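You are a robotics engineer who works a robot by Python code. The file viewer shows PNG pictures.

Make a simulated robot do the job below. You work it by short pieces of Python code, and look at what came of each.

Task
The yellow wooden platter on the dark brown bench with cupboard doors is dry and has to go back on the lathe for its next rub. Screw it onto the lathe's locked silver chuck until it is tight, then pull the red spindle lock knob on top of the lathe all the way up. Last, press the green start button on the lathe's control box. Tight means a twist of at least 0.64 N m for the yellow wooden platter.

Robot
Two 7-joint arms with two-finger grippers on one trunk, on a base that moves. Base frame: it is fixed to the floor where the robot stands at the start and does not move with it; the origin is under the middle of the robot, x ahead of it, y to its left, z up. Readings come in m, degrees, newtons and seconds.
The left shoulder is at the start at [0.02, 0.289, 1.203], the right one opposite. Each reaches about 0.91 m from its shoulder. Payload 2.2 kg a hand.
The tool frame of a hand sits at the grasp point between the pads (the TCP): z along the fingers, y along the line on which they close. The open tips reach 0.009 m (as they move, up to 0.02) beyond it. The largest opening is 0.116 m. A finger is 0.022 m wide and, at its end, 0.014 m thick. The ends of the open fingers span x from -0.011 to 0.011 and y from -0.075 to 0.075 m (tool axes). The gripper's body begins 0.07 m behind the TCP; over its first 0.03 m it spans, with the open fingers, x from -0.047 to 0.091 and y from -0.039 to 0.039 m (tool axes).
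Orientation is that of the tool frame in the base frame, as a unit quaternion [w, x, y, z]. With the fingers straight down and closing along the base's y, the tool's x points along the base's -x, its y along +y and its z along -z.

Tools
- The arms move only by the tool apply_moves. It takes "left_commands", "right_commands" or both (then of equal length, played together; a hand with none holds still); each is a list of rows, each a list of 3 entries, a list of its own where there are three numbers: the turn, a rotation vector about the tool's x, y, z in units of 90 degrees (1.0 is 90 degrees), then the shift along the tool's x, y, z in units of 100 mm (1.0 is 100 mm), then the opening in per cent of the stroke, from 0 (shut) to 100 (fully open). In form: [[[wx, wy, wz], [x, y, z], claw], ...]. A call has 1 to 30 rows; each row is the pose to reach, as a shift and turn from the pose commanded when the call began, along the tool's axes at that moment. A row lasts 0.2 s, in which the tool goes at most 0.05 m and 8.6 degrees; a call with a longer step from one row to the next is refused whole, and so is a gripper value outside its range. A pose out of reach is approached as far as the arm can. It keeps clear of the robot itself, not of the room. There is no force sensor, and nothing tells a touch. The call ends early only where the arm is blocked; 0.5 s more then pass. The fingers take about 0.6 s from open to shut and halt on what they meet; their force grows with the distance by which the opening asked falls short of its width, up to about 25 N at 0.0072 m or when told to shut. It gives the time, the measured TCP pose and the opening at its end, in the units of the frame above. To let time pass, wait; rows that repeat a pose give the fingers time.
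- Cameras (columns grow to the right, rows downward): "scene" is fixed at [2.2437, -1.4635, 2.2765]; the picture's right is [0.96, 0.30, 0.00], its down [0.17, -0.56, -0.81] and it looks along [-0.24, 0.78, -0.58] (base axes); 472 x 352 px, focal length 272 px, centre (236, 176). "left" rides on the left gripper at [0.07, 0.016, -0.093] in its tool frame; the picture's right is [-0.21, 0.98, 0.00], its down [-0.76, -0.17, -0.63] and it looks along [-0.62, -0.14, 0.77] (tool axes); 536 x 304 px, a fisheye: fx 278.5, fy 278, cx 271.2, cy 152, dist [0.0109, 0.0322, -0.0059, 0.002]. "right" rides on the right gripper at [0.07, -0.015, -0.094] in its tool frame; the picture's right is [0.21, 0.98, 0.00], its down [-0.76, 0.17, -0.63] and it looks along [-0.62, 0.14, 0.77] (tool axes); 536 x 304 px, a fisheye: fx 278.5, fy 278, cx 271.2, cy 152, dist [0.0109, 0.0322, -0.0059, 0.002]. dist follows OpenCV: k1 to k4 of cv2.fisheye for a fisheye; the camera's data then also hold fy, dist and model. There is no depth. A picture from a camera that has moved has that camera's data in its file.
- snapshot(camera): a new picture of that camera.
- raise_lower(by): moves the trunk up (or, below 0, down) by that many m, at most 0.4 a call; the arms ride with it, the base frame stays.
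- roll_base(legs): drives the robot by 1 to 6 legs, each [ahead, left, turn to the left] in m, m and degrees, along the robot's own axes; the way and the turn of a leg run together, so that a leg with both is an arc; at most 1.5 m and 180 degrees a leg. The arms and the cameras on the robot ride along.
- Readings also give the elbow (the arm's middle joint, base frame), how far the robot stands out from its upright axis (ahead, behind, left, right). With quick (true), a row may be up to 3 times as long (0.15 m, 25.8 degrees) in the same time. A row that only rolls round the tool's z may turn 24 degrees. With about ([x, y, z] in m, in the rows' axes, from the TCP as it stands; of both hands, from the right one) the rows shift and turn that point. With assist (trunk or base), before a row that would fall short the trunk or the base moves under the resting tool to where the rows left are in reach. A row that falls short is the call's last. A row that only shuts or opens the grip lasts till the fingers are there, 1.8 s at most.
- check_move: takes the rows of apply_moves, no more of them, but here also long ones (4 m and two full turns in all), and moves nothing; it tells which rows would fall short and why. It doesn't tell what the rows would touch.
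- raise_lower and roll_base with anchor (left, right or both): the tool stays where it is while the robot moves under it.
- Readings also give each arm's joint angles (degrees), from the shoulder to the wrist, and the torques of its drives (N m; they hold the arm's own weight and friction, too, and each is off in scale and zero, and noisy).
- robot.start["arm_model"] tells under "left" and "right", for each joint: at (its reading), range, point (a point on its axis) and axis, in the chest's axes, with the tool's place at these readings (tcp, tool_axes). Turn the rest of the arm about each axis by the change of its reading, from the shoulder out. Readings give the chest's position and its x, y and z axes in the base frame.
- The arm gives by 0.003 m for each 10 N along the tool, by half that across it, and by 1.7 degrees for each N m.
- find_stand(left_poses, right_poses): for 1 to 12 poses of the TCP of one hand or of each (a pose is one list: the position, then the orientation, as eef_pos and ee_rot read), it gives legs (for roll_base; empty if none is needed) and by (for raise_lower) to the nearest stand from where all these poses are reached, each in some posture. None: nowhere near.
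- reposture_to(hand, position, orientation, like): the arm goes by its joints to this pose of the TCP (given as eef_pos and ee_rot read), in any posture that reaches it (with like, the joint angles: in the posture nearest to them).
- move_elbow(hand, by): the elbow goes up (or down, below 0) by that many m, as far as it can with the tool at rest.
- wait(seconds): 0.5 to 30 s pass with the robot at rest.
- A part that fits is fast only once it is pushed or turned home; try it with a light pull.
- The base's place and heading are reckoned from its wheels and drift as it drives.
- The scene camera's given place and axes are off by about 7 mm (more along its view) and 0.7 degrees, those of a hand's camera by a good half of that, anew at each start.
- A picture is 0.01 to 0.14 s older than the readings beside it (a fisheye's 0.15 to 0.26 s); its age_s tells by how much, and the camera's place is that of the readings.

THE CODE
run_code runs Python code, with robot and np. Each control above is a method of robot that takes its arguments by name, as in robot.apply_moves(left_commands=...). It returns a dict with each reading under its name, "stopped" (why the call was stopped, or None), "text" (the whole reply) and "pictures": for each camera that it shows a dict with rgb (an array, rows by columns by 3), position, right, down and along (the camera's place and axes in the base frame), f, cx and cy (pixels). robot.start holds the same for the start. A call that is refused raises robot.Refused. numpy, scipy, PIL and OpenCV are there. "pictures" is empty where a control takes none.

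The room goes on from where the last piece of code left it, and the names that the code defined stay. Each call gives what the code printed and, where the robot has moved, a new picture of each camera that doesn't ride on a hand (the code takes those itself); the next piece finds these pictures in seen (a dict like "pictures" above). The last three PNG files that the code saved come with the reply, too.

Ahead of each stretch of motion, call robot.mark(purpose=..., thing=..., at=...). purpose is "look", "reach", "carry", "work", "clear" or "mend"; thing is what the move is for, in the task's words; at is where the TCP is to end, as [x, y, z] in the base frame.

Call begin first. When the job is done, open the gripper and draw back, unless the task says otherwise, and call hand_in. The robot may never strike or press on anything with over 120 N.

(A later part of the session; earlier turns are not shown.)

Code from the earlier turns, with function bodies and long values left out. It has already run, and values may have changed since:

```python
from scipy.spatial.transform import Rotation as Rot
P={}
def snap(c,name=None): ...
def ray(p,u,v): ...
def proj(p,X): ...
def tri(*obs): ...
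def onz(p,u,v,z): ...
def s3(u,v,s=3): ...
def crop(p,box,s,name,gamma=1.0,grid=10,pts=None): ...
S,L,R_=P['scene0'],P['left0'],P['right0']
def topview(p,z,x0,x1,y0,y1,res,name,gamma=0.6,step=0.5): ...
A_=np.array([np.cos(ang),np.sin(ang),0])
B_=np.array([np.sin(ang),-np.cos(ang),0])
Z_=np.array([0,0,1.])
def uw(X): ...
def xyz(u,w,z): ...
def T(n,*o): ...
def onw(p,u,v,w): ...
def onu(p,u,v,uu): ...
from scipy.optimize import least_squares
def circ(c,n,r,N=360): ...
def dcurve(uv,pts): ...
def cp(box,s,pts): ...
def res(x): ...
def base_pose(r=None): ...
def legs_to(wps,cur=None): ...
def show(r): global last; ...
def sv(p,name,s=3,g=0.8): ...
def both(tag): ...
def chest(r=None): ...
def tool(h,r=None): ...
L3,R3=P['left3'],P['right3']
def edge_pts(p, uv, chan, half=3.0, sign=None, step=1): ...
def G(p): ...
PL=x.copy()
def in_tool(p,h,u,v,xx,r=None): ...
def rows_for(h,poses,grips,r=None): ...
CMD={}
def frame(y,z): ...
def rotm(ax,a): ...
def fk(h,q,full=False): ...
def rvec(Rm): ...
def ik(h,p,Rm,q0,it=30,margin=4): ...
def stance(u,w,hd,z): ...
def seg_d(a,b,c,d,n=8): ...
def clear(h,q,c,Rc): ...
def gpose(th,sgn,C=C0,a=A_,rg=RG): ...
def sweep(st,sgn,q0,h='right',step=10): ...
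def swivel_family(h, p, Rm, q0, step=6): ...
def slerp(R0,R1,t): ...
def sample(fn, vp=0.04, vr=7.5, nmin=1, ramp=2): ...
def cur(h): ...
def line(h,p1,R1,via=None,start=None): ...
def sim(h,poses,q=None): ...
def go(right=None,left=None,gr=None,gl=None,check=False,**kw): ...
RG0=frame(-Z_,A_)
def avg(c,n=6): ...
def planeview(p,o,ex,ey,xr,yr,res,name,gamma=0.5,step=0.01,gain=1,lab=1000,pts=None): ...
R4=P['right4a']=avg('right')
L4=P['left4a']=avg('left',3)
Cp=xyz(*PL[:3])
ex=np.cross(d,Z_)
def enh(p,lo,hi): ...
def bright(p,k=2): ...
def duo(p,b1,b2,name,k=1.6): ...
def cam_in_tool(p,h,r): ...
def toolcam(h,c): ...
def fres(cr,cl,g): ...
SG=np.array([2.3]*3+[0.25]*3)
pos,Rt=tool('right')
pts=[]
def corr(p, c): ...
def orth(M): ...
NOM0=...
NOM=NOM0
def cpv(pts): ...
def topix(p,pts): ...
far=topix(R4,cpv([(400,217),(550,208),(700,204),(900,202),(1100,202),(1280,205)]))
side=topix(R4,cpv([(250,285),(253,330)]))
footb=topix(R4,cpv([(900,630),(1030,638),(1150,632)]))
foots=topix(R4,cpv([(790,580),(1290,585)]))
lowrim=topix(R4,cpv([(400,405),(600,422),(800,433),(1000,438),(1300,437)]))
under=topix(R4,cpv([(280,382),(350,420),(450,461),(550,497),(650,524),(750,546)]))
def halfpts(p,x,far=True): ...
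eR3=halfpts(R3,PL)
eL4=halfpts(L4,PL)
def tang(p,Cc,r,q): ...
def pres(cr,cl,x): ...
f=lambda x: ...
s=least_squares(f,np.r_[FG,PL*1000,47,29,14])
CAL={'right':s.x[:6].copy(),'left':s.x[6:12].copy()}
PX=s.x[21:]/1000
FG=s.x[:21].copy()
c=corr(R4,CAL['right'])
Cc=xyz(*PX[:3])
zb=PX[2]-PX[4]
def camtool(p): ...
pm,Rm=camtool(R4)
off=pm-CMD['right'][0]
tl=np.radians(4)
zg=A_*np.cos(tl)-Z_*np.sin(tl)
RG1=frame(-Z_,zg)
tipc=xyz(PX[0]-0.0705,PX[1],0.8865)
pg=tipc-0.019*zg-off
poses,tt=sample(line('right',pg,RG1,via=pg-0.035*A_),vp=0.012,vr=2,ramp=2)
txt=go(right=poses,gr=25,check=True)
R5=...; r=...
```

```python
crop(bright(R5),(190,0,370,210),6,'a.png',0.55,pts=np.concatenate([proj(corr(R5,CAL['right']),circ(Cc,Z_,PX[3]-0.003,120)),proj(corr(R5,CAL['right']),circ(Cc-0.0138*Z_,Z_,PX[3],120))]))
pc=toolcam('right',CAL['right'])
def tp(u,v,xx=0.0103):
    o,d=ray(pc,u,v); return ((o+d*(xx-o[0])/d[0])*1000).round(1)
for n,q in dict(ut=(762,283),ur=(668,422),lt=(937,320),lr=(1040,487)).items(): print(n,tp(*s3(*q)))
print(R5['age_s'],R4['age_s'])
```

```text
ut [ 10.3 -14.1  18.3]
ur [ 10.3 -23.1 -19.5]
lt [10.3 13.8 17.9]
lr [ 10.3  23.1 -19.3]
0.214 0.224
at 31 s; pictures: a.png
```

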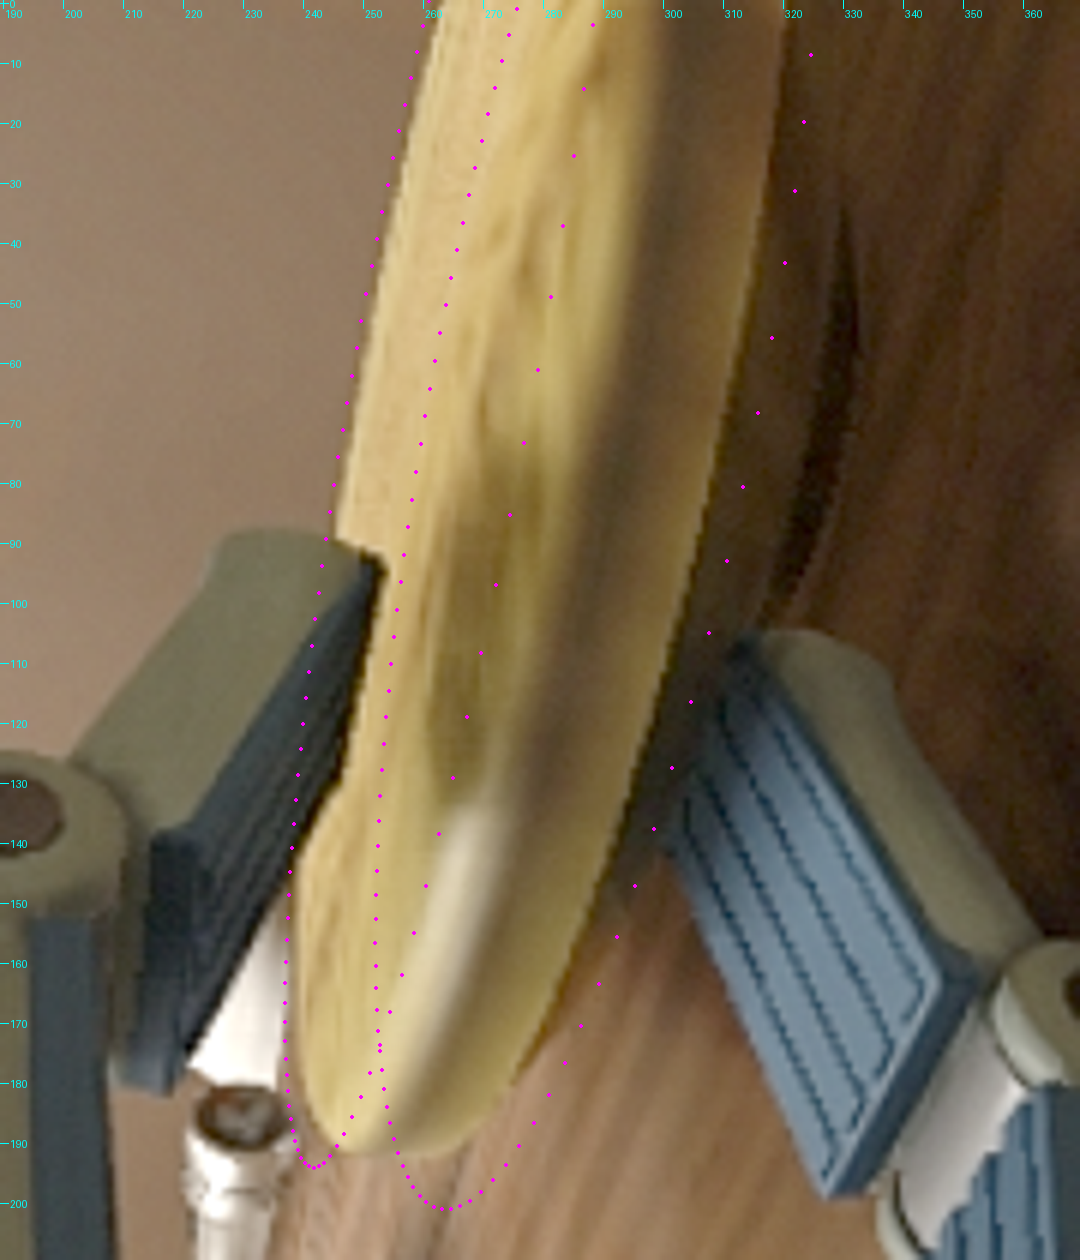

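```python
p0,R0=CMD['right']; d=0.004*A_-0.0035*Z_
robot.mark(purpose='reach',thing='yellow wooden platter',at=(p0+d).tolist())
r=go(right=[(p0+0.25*d*np.array([1,1,2.5]),R0),(p0+d,R0),(p0+d,R0)],gr=[25,25,0])
TAU0=np.array(r['right_joint torques'])
R6=P['right6']=avg('right',3); R6['hand']='right'; L6=P['left6']=avg('left',3); L6['hand']='left'
crop(bright(R6),(160,0,400,270),5,'a.png',0.55); crop(bright(L6),(80,30,180,145),10,'l.png',0.6)
```

```text
t 31.9 stopped None base uw [1.0336 2.1146] 52.9 chest z 1.2025
left [1.5241 1.8901 1.4696] gap 0.1144 q [153.6, 6.7, 33.8, 45.5, -21.4, -113.6, 19.9] elbow [1.2371 1.8021 1.517 ]
right [1.6521 2.3656 0.886 ] gap 0.0214 q [99.6, -19.6, -12.0, 101.6, -164.1, -83.1, 105.1] elbow [1.3994 2.288  1.231 ]
  right err mm(uwz) [-3.4 -0.1  3.5] rot deg(uwz) [-0.07 -0.77 -0.03] tau [18.51, 1.18, -3.15, -4.11, 0.09, -0.55, -0.02]
["right joints allow a turn about the tool's z of: [60.0, -280.0]"]
at 32 s; pictures: scene, a.png, l.png
```

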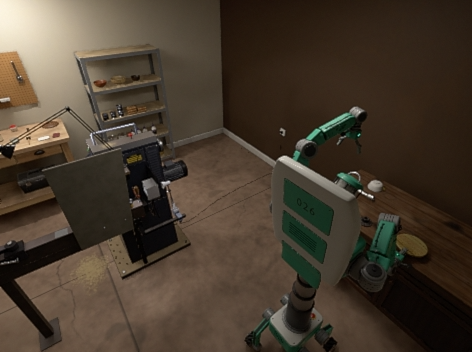

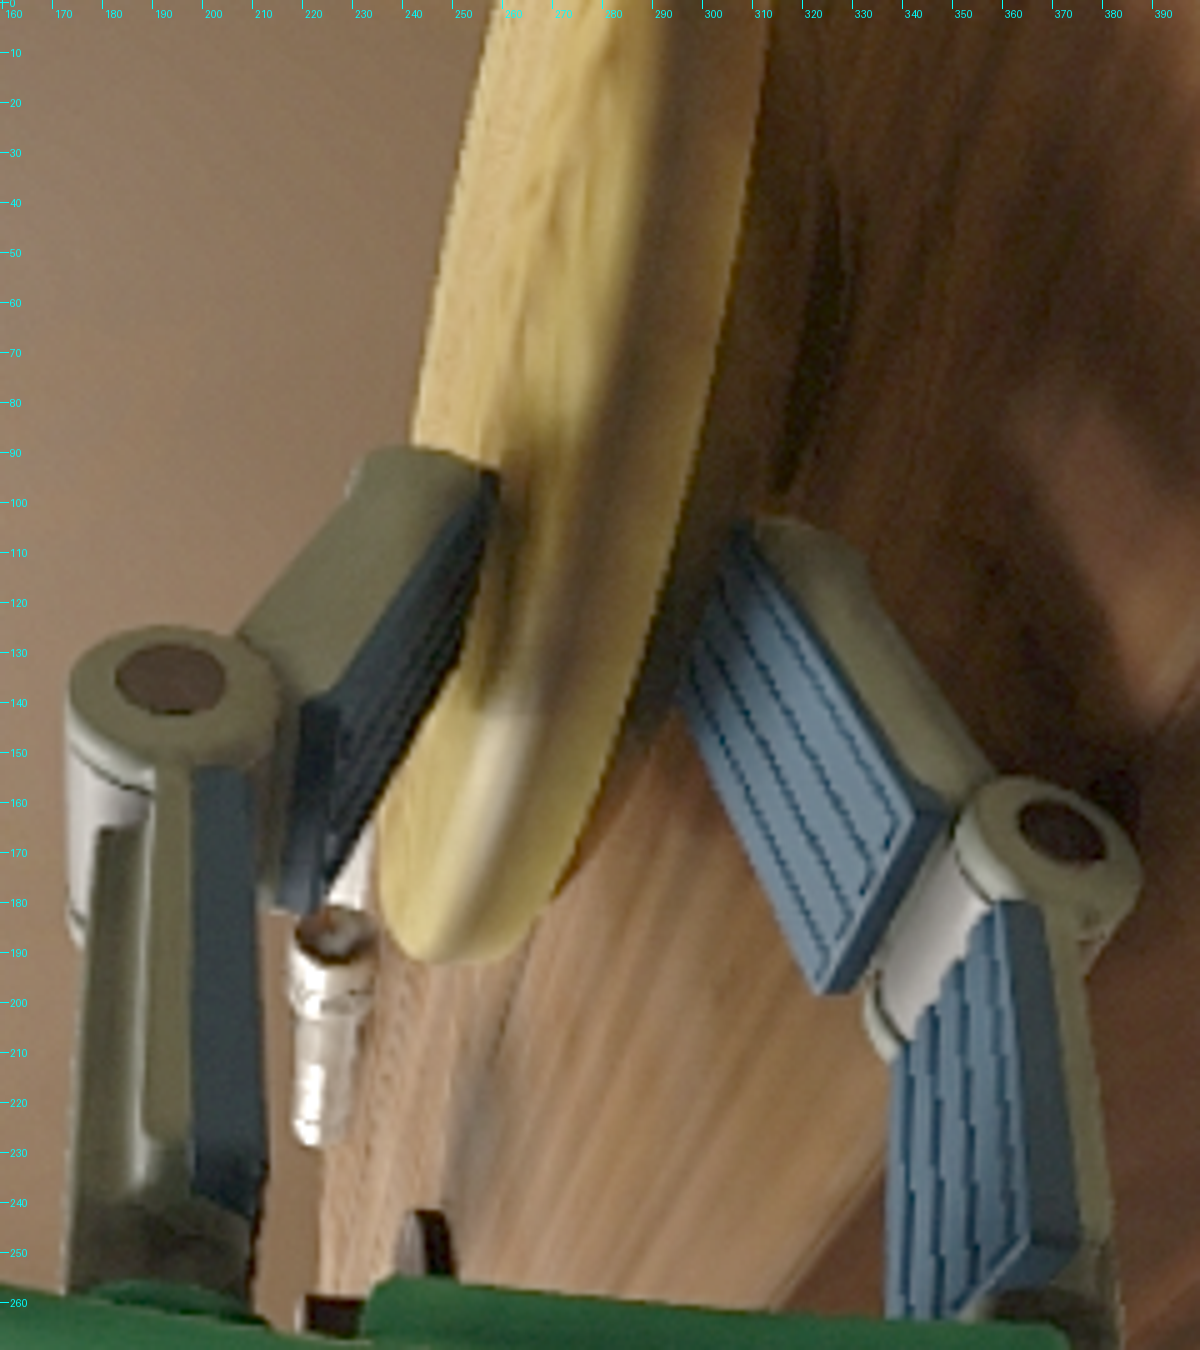

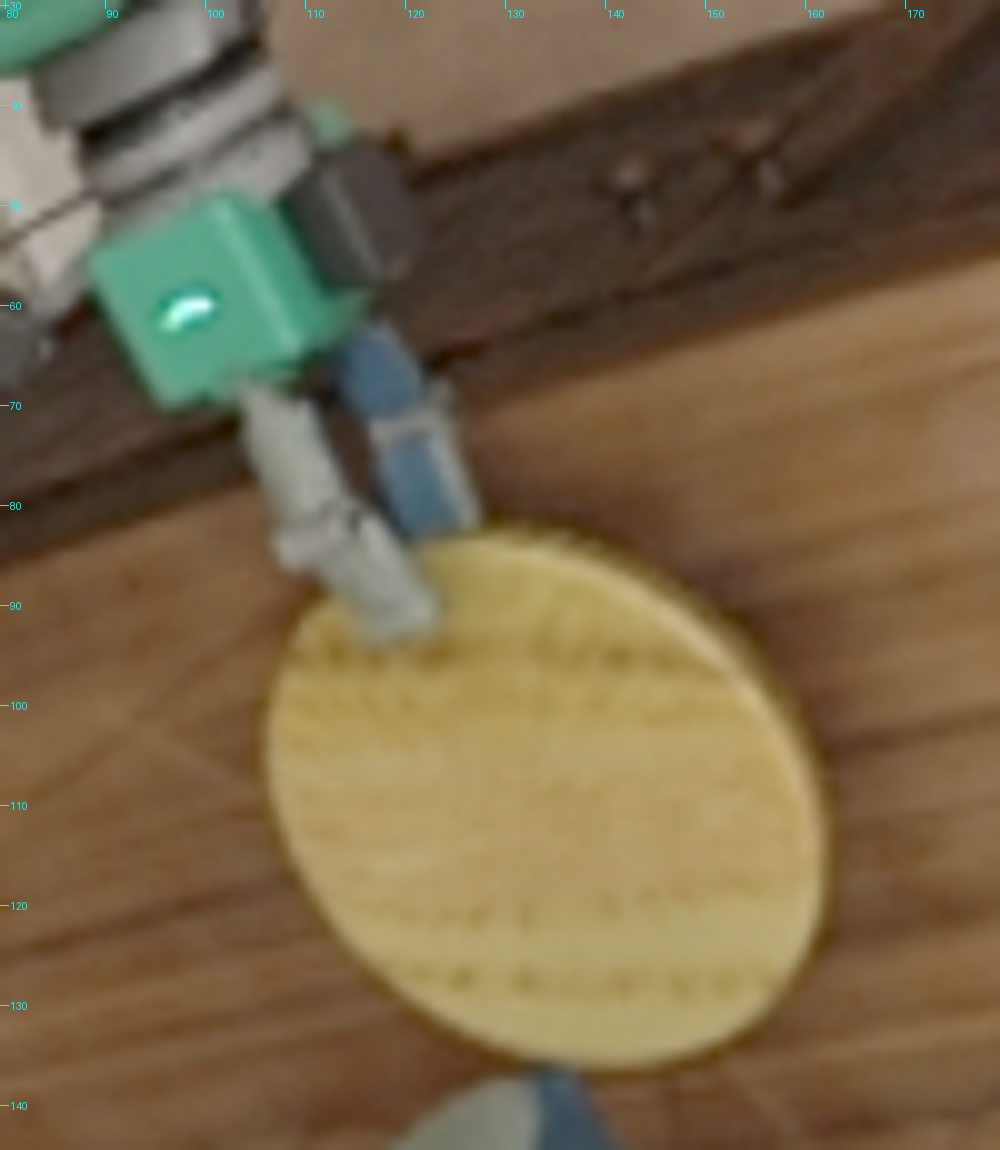

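```python
p0,R0=CMD['right']; p1=p0+0.025*Z_-0.004*A_
robot.mark(purpose='carry',thing='yellow wooden platter',at=p1.tolist())
poses,tt=sample(line('right',p1,R0),vp=0.008,ramp=1)
r=go(right=poses,gr=0)
r=robot.wait(seconds=0.5); show(r); print(r['right_joint torques'])
R7=P['right7']=avg('right',3); R7['hand']='right'; L7=P['left7']=avg('left',3); L7['hand']='left'
crop(bright(R7),(160,0,400,270),5,'a.png',0.55); crop(bright(L7),(70,30,180,155),9,'l.png',0.6)
```

```text
t 33.9 stopped None base uw [1.0338 2.1146] 52.9 chest z 1.2001
left [1.5263 1.8898 1.4679] gap 0.1144 q [153.7, 6.6, 33.8, 45.0, -21.4, -114.0, 19.8] elbow [1.2331 1.8012 1.5178]
right [1.6509 2.3658 0.9096] gap 0.0219 q [103.4, -20.8, -12.1, 105.4, -164.0, -83.5, 106.7] elbow [1.3946 2.2771 1.2514]
  right err mm(uwz) [-0.7  0.1  2.1] rot deg(uwz) [ 0.11 -0.23 -0.01] tau [22.56, 0.78, -4.45, -3.05, 1.03, -2.11, -0.09]
["right joints allow a turn about the tool's z of: [60.0, 0.0]"]
t 34.4 stopped None base uw [1.0338 2.1146] 52.9 chest z 1.2001
left [1.5261 1.8898 1.4679] gap 0.1144 q [153.7, 6.6, 33.8, 45.0, -21.4, -114.0, 19.9] elbow [1.2331 1.8012 1.5178]
right [1.6508 2.3657 0.9097] gap 0.0219 q [103.4, -20.8, -12.1, 105.4, -164.0, -83.5, 106.6] elbow [1.3946 2.2771 1.2514]
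[22.49, 0.64, -4.74, -3.26, 0.91, -2.22, -0.06]
at 34 s; pictures: scene, a.png, l.png
```

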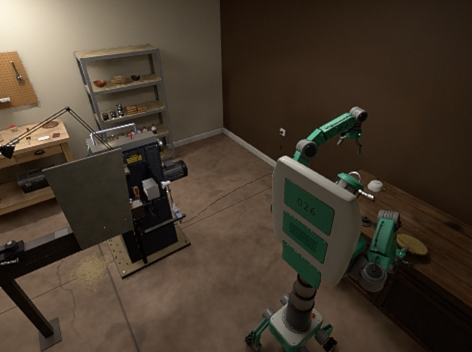

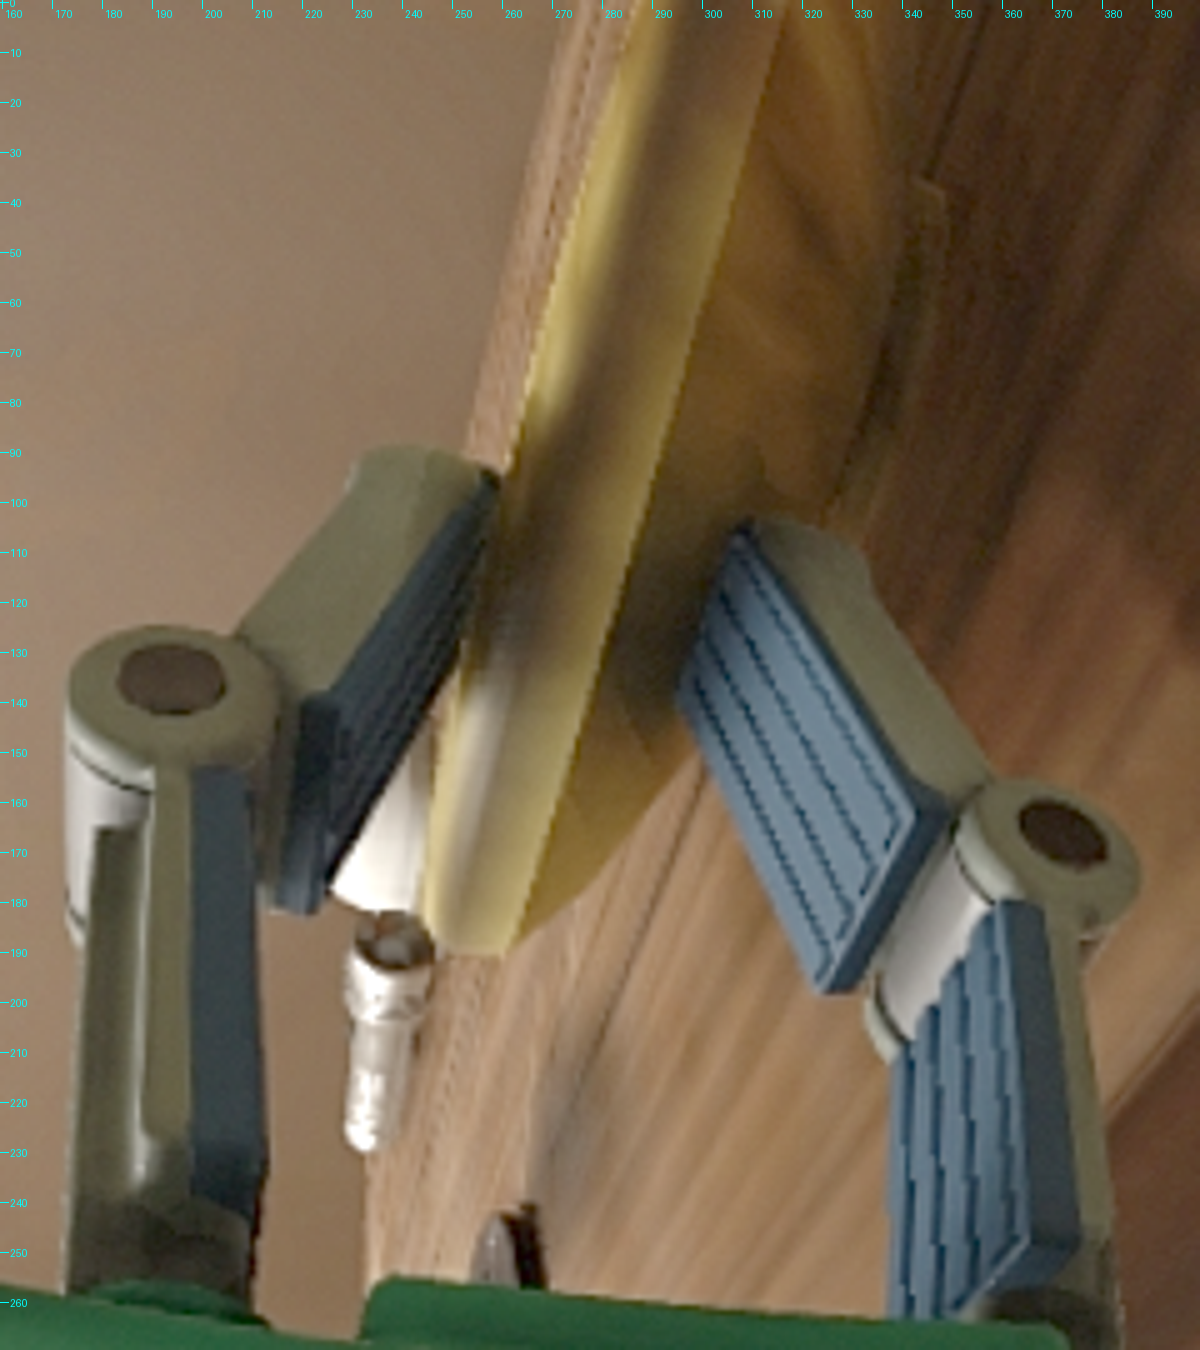

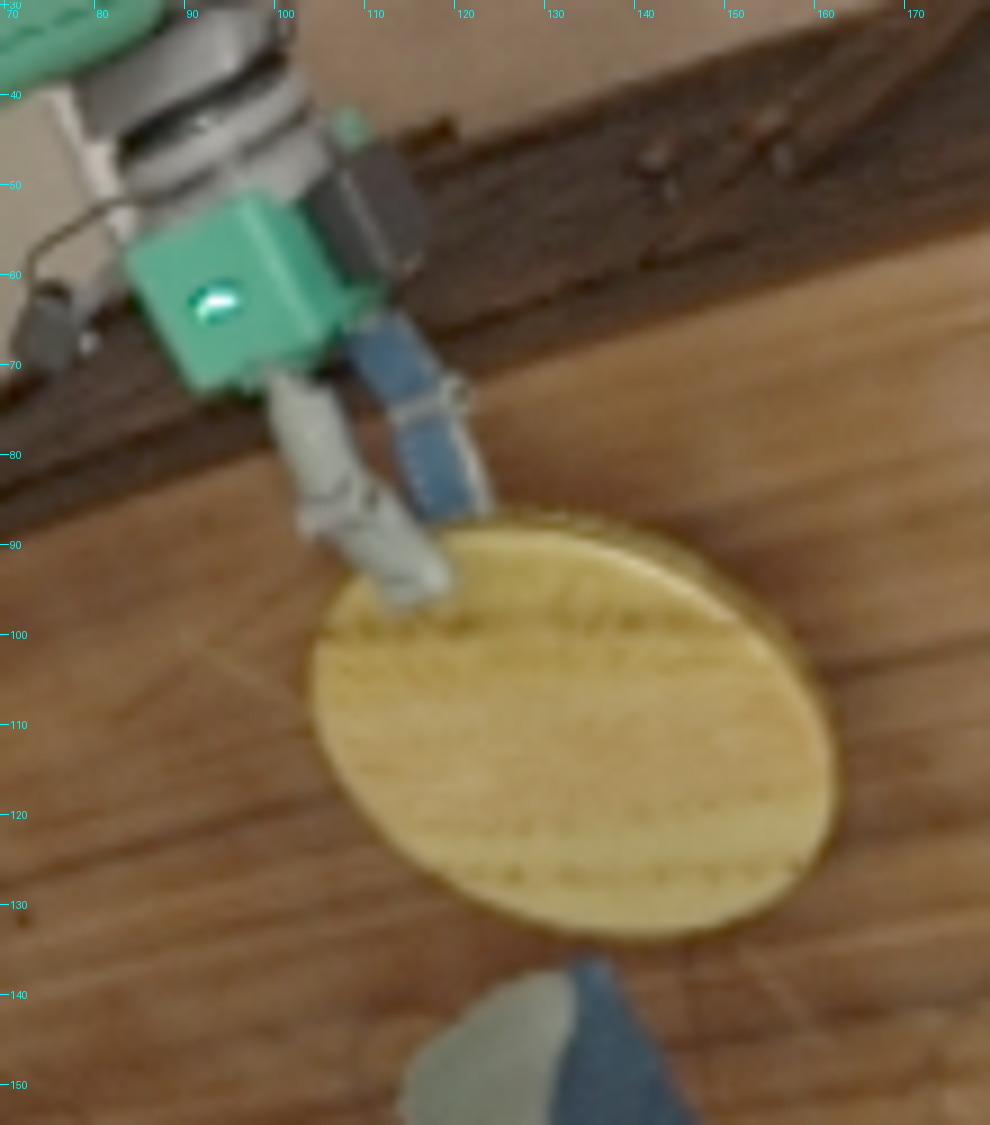

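```python
RP,HR,HF,RF=0.0933,0.0138,0.0475,0.031
def nvec(a,b,n0=Z_,e1=A_,e2=B_): v=n0+np.tan(a)*e1+np.tan(b)*e2; return v/np.linalg.norm(v)
def tang2(p,Cc,n,r,q):
    o,d=ray(p,*q); m=np.cross(d,n); m/=np.linalg.norm(m); return (abs((Cc-o)@m)-r)*278/np.linalg.norm(Cc-o)
def nearcirc(p,Cc,n,r,near=True,N=240):
    X=circ(Cc,n,r,N); d=p['position']-Cc; d=d-n*(d@n); D=np.linalg.norm(d); d/=D; s=(X-Cc)@d-r*r/D
    m=s>0 if near else s<0; i=np.argmax(m&~np.roll(m,1)); return np.roll(X,-i,0)[:m.sum()]
def dopen(uv,pts):
    a=uv[:-1]; ab=uv[1:]-a; out=[]
    for q in pts:
        t=np.clip(((q-a)*ab).sum(1)/np.maximum((ab*ab).sum(1),1e-12),0,1); d=q-(a+t[:,None]*ab); n=np.hypot(*d.T); i=n.argmin()
        out.append(n[i]*np.sign(ab[i,0]*d[i,1]-ab[i,1]*d[i,0]))
    return np.array(out)
lr7=cp((160,0),5,[(785,10),(735,190),(680,380),(625,560),(565,760),(510,945)]); sd7=cp((160,0),5,[(470,955)]); fs7=cp((160,0),5,[(930,180)])
tl7=cp((70,30),9,[(312,680),(350,790),(470,890),(640,940),(780,900),(836,780),(800,670),(680,575)])
def f7(x):
    Cc=xyz(*x[:3]); n=nvec(x[3],x[4]); a=corr(R7,CAL['right']); b=corr(L7,CAL['left'])
    return np.concatenate([dopen(proj(a,nearcirc(a,Cc-HR*n,n,RP)),lr7),[tang2(a,Cc,n,RP,q) for q in sd7],[tang2(a,Cc,n,RF,q)/2 for q in fs7],dcurve(proj(b,circ(Cc-0.001*n,n,RP-0.001,120)),tl7)])
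s=least_squares(f7,[1.745,2.366,0.9,0.2,0],x_scale=[.01,.01,.01,.1,.1]); x=s.x; print(x[:3].round(4),np.degrees(x[3:]).round(1),s.fun.round(1))
n=nvec(x[3],x[4]); C7=xyz(*x[:3]); print('foot low',circ(C7-HF*n,n,RF)[:,2].min(),'foot centre',uw(C7-HF*n))
pt,Rt=camtool(R7); print('centre in tool',(Rt.T@(C7-pt)).round(4),(Rt.T@n).round(3))
```

```text
[1.7506 2.3648 0.9021] [13.4  0. ] [ 0.3  0.3  0.2 -0.4 -0.5 -0.   0.5  1.6  0.2  0.1  0.   0.8  0.7  0.4
  1.3  0.9]
foot low 0.8486716211808367 foot centre [1.7396 2.3648 0.8559]
centre in tool [-0.0022  0.0009  0.0988] [-0.001 -0.987  0.16 ]
at 34 s; pictures: none, as the robot has not moved
```

```python
p0,R0=CMD['right']; p1=xyz(1.566,2.3657,0.8842)
robot.mark(purpose='mend',thing='yellow wooden platter',at=p1.tolist())
poses,tt=sample(line('right',p1,R0,via=xyz(1.625,2.3657,0.8855)),vp=0.014,ramp=2); poses=poses+[poses[-1]]
gr=[0]*(len(poses)-1)+[46]
txt=go(right=poses,gr=gr,check=True); print(txt,len(poses))
if txt.startswith('every row'):
    r=go(right=poses,gr=gr); r=robot.wait(seconds=0.5); show(r)
    R8=P['right8']=avg('right',3); R8['hand']='right'; L8=P['left8']=avg('left',3); L8['hand']='left'
    crop(bright(R8),(160,0,400,270),5,'a.png',0.55); crop(bright(L8),(60,10,180,135),9,'l.png',0.6)
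```

```text
every row is in reach 10
t 37.8 stopped None base uw [1.0338 2.1146] 52.9 chest z 1.2021
left [1.526  1.8894 1.469 ] gap 0.1144 q [153.8, 6.7, 33.6, 45.7, -21.3, -113.5, 19.9] elbow [1.2361 1.8006 1.5189]
right [1.5669 2.3656 0.8861] gap 0.0517 q [99.1, -19.6, -8.1, 115.3, -162.5, -98.8, 105.6] elbow [1.4007 2.2858 1.2275]
  right err mm(uwz) [ 0.9 -0.1  1.9] rot deg(uwz) [ 0.01  0.23 -0.11] tau [17.19, 1.44, -2.65, -0.36, 0.36, -0.94, 0.04]
["right joints allow a turn about the tool's z of: [70.0, -280.0]"]
t 38.3 stopped None base uw [1.0338 2.1146] 52.9 chest z 1.2021
left [1.5262 1.8894 1.469 ] gap 0.1144 q [153.8, 6.7, 33.6, 45.7, -21.3, -113.5, 19.9] elbow [1.2361 1.8006 1.5189]
right [1.5669 2.3658 0.8861] gap 0.0517 q [99.1, -19.6, -8.1, 115.3, -162.5, -98.8, 105.6] elbow [1.4007 2.2858 1.2275]
at 38 s; pictures: scene, a.png, l.png
```

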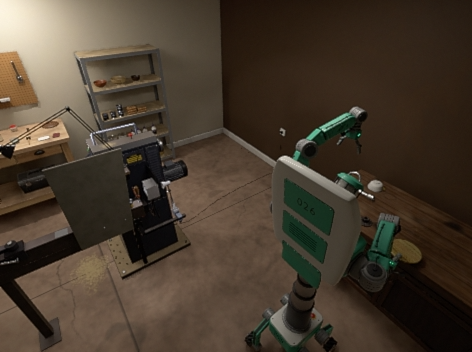

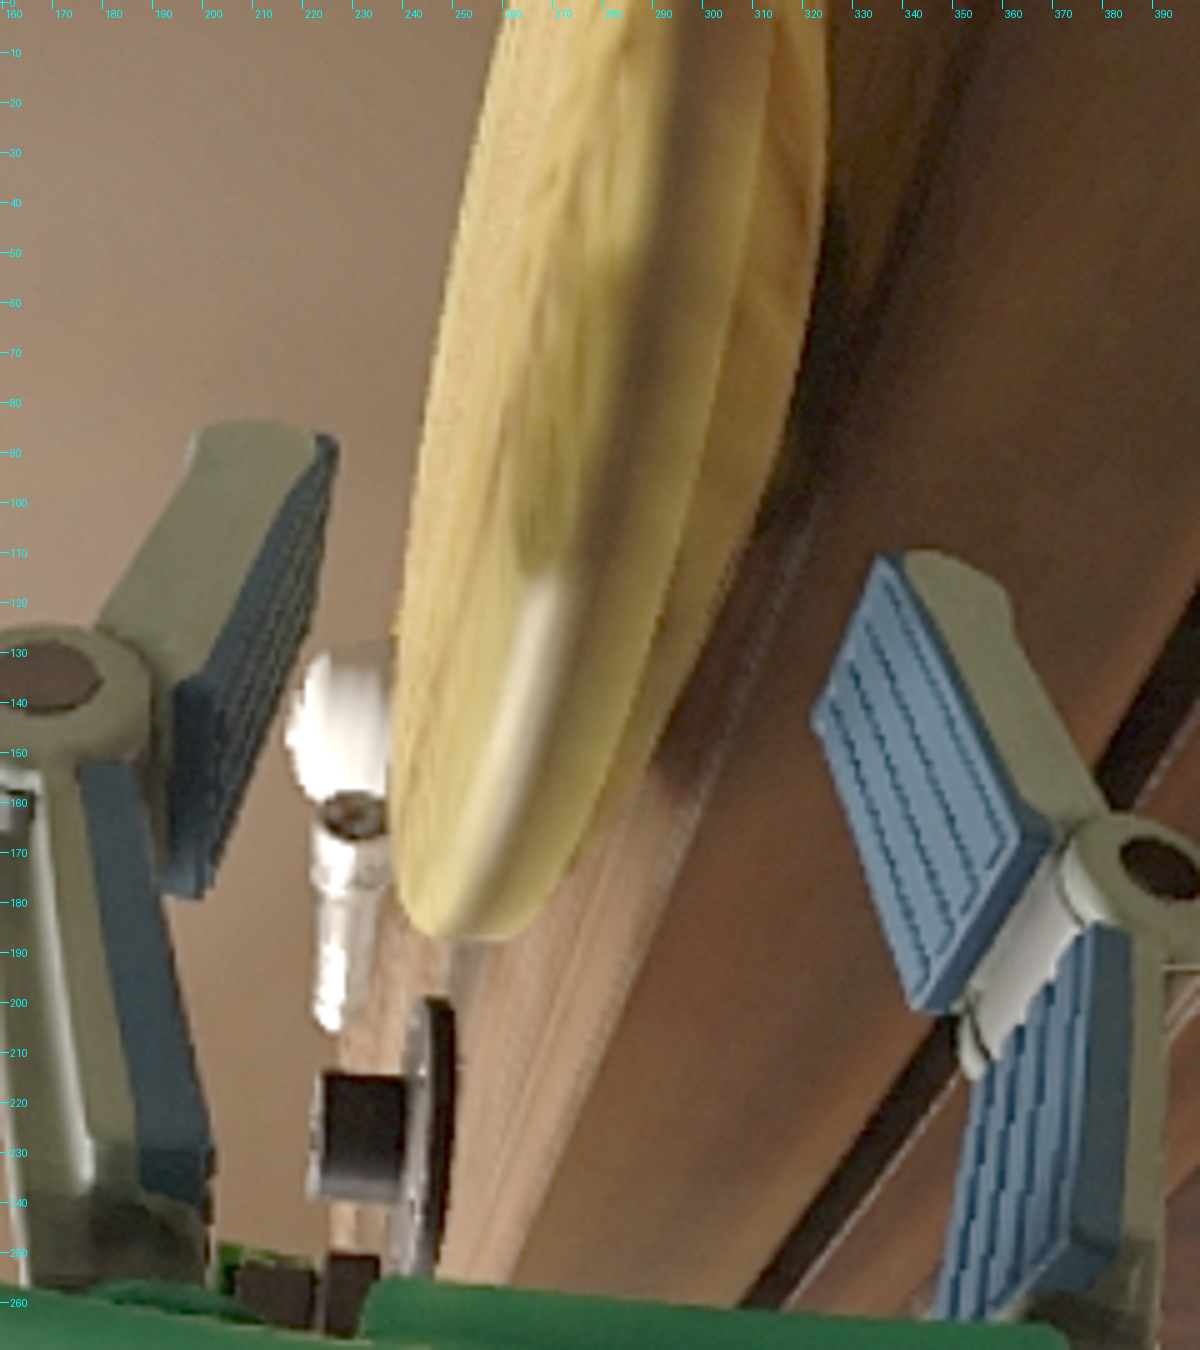

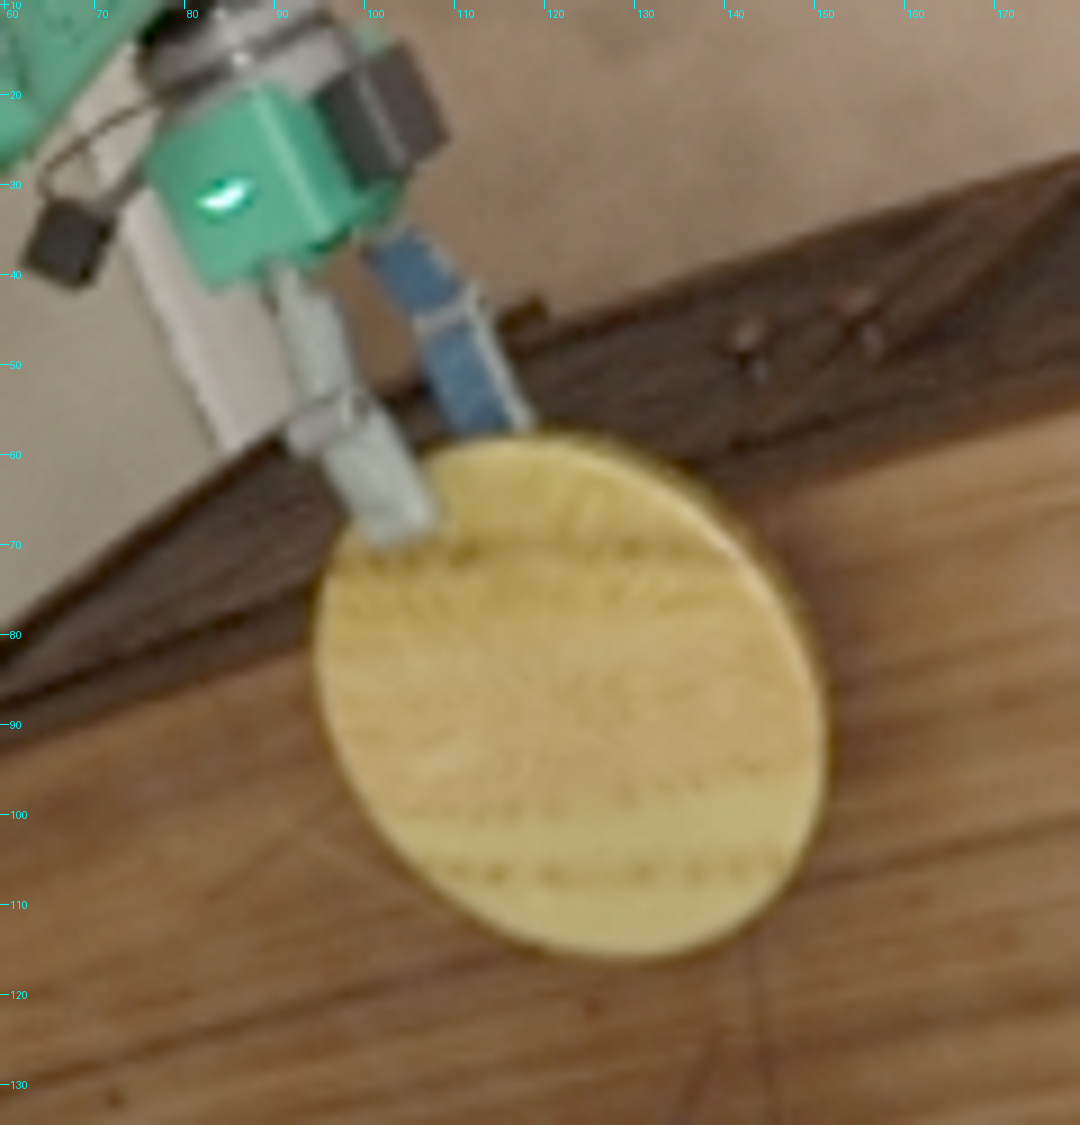

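```python
lr8=cp((160,0),5,[(770,60),(730,300),(680,540),(630,720),(575,850)]); sd8=cp((160,0),5,[(470,940)]); far8=cp((160,0),5,[(505,10),(462,170),(430,350),(405,560),(392,740)])
def toparc(p,x,n):
    Cc=xyz(*x[:3]); X=nearcirc(p,Cc-0.001*n,n,RP-0.001,False,72); e,st=edge_pts(p,proj(p,X),G(p),2.5,-1); return e[2:-2]
b=corr(L8,CAL['left']); a=corr(R8,CAL['right'])
tl8=cp((60,10),9,[(314,650),(360,800),(480,915),(630,958),(770,900),(828,760)])
def f8(x):
    Cc=xyz(*x[:3]); n=nvec(x[3],x[4])
    return np.concatenate([dopen(proj(a,nearcirc(a,Cc-HR*n,n,RP)),lr8),dopen(proj(a,nearcirc(a,Cc,n,RP-0.003,False)),far8),[tang2(a,Cc,n,RP,q) for q in sd8],dcurve(proj(b,circ(Cc-0.001*n,n,RP-0.001,120)),tl8)])
s=least_squares(f8,[1.667,2.366,0.896,0.0,0],x_scale=[.01,.01,.01,.1,.1]); x=s.x; print(x[:3].round(4),np.degrees(x[3:]).round(1),s.fun.round(1))
P8=x.copy()
for q in cp((160,0),5,[(690,830),(510,1280),(825,510)]): print('edge',uw(onz(a,*q,0.8485)),uw(onz(a,*q,0.847)))
pm,Rm=camtool(R8); print(uw(pm),uw(CMD['right'][0]))
```

```text
[1.6693 2.3628 0.895 ] [-0.1 -0.5] [ 0.3 -0.5  0.1  0.5 -0.4 -1.1  0.7  0.7 -0.  -0.5  0.2  0.6  0.4  0.1
  0.3  0.2  0.4]
edge [1.6326 2.2959 0.8485] [1.6364 2.2926 0.847 ]
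edge [1.6323 2.1495 0.8485] [1.6361 2.1427 0.847 ]
edge [1.628  2.358  0.8485] [1.6317 2.3562 0.847 ]
[1.5678 2.3658 0.8864] [1.566  2.3657 0.8842]
at 38 s; pictures: none, as the robot has not moved
```

```python
off=pm-CMD['right'][0]; off=xyz(0.0012,0,0.002)
tl=np.radians(1); zg=A_*np.cos(tl)-Z_*np.sin(tl); RG2=frame(-Z_,zg)
pg=xyz(P8[0]-0.0435,P8[1],0.8772)-0.0187*zg-off
robot.mark(purpose='reach',thing='yellow wooden platter',at=pg.tolist())
poses,tt=sample(line('right',pg,RG2),vp=0.012,vr=2,ramp=1); poses=poses+[poses[-1]]*2
gr=[46]*(len(poses)-1)+[0]
txt=go(right=poses,gr=gr,check=True); print(txt,len(poses))
if txt.startswith('every row'):
    r=go(right=poses,gr=gr); TAU0=np.array(r['right_joint torques'])
    R9=P['right9']=avg('right',2); R9['hand']='right'
    if 0.03<r['right_finger_gap']<0.042:
        p1=pg+0.04*Z_; robot.mark(purpose='carry',thing='yellow wooden platter',at=p1.tolist())
        poses,tt=sample(line('right',p1,RG2),vp=0.014,ramp=1); r=go(right=poses,gr=0); r=robot.wait(seconds=0.5); show(r); print(r['right_joint torques'])
    R10=P['right10']=avg('right',3); R10['hand']='right'; L10=P['left10']=avg('left',3); L10['hand']='left'
    crop(bright(R9),(160,0,400,270),5,'b.png',0.55); crop(bright(R10),(160,0,400,270),5,'a.png',0.55); crop(bright(L10),(60,10,180,135),9,'l.png',0.6)
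```

```text
every row is in reach 7
t 40.7 stopped None base uw [1.0338 2.1146] 52.9 chest z 1.2022
left [1.5261 1.8894 1.4691] gap 0.1144 q [153.8, 6.7, 33.6, 45.7, -21.3, -113.5, 19.9] elbow [1.2361 1.8006 1.5189]
right [1.6067 2.3623 0.8765] gap 0.0345 q [96.5, -18.9, -9.4, 106.3, -162.4, -95.4, 104.0] elbow [1.4016 2.2895 1.2112]
  right err mm(uwz) [ 0.7 -0.5  1. ] rot deg(uwz) [0.05 0.13 0.02] tau [16.61, 1.03, -1.6, -0.64, 0.06, -0.57, -0.06]
["right joints allow a turn about the tool's z of: [70.0, -280.0]"]
t 42.0 stopped None base uw [1.0339 2.1146] 52.9 chest z 1.2022
left [1.5263 1.8903 1.4684] gap 0.1144 q [154.0, 6.8, 33.6, 46.1, -21.3, -113.3, 20.0] elbow [1.2363 1.8014 1.5216]
right [1.6072 2.3596 0.9159] gap 0.0346 q [103.4, -19.3, -7.9, 112.4, -163.4, -94.1, 104.3] elbow [1.3974 2.2883 1.25  ]
  right err mm(uwz) [ 1.3 -3.2  0.4] rot deg(uwz) [ 0.1  -0.74  0.02] tau [21.57, 1.97, -4.57, -2.48, 0.76, -2.32, 0.02]
["right joints allow a turn about the tool's z of: [70.0, -10.0]"]
t 42.5 stopped None base uw [1.0338 2.1146] 52.9 chest z 1.2022
left [1.5264 1.8903 1.4684] gap 0.1144 q [154.0, 6.8, 33.6, 46.1, -21.3, -113.3, 20.0] elbow [1.2363 1.8014 1.5216]
right [1.6067 2.3622 0.9171] gap 0.0346 q [103.0, -19.2, -8.0, 112.0, -163.3, -95.0, 104.4] elbow [1.3949 2.2875 1.2501]
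[21.94, 1.6, -3.76, -2.31, 0.72, -2.22, 0.03]
at 42 s; pictures: scene, b.png, a.png, l.png
```

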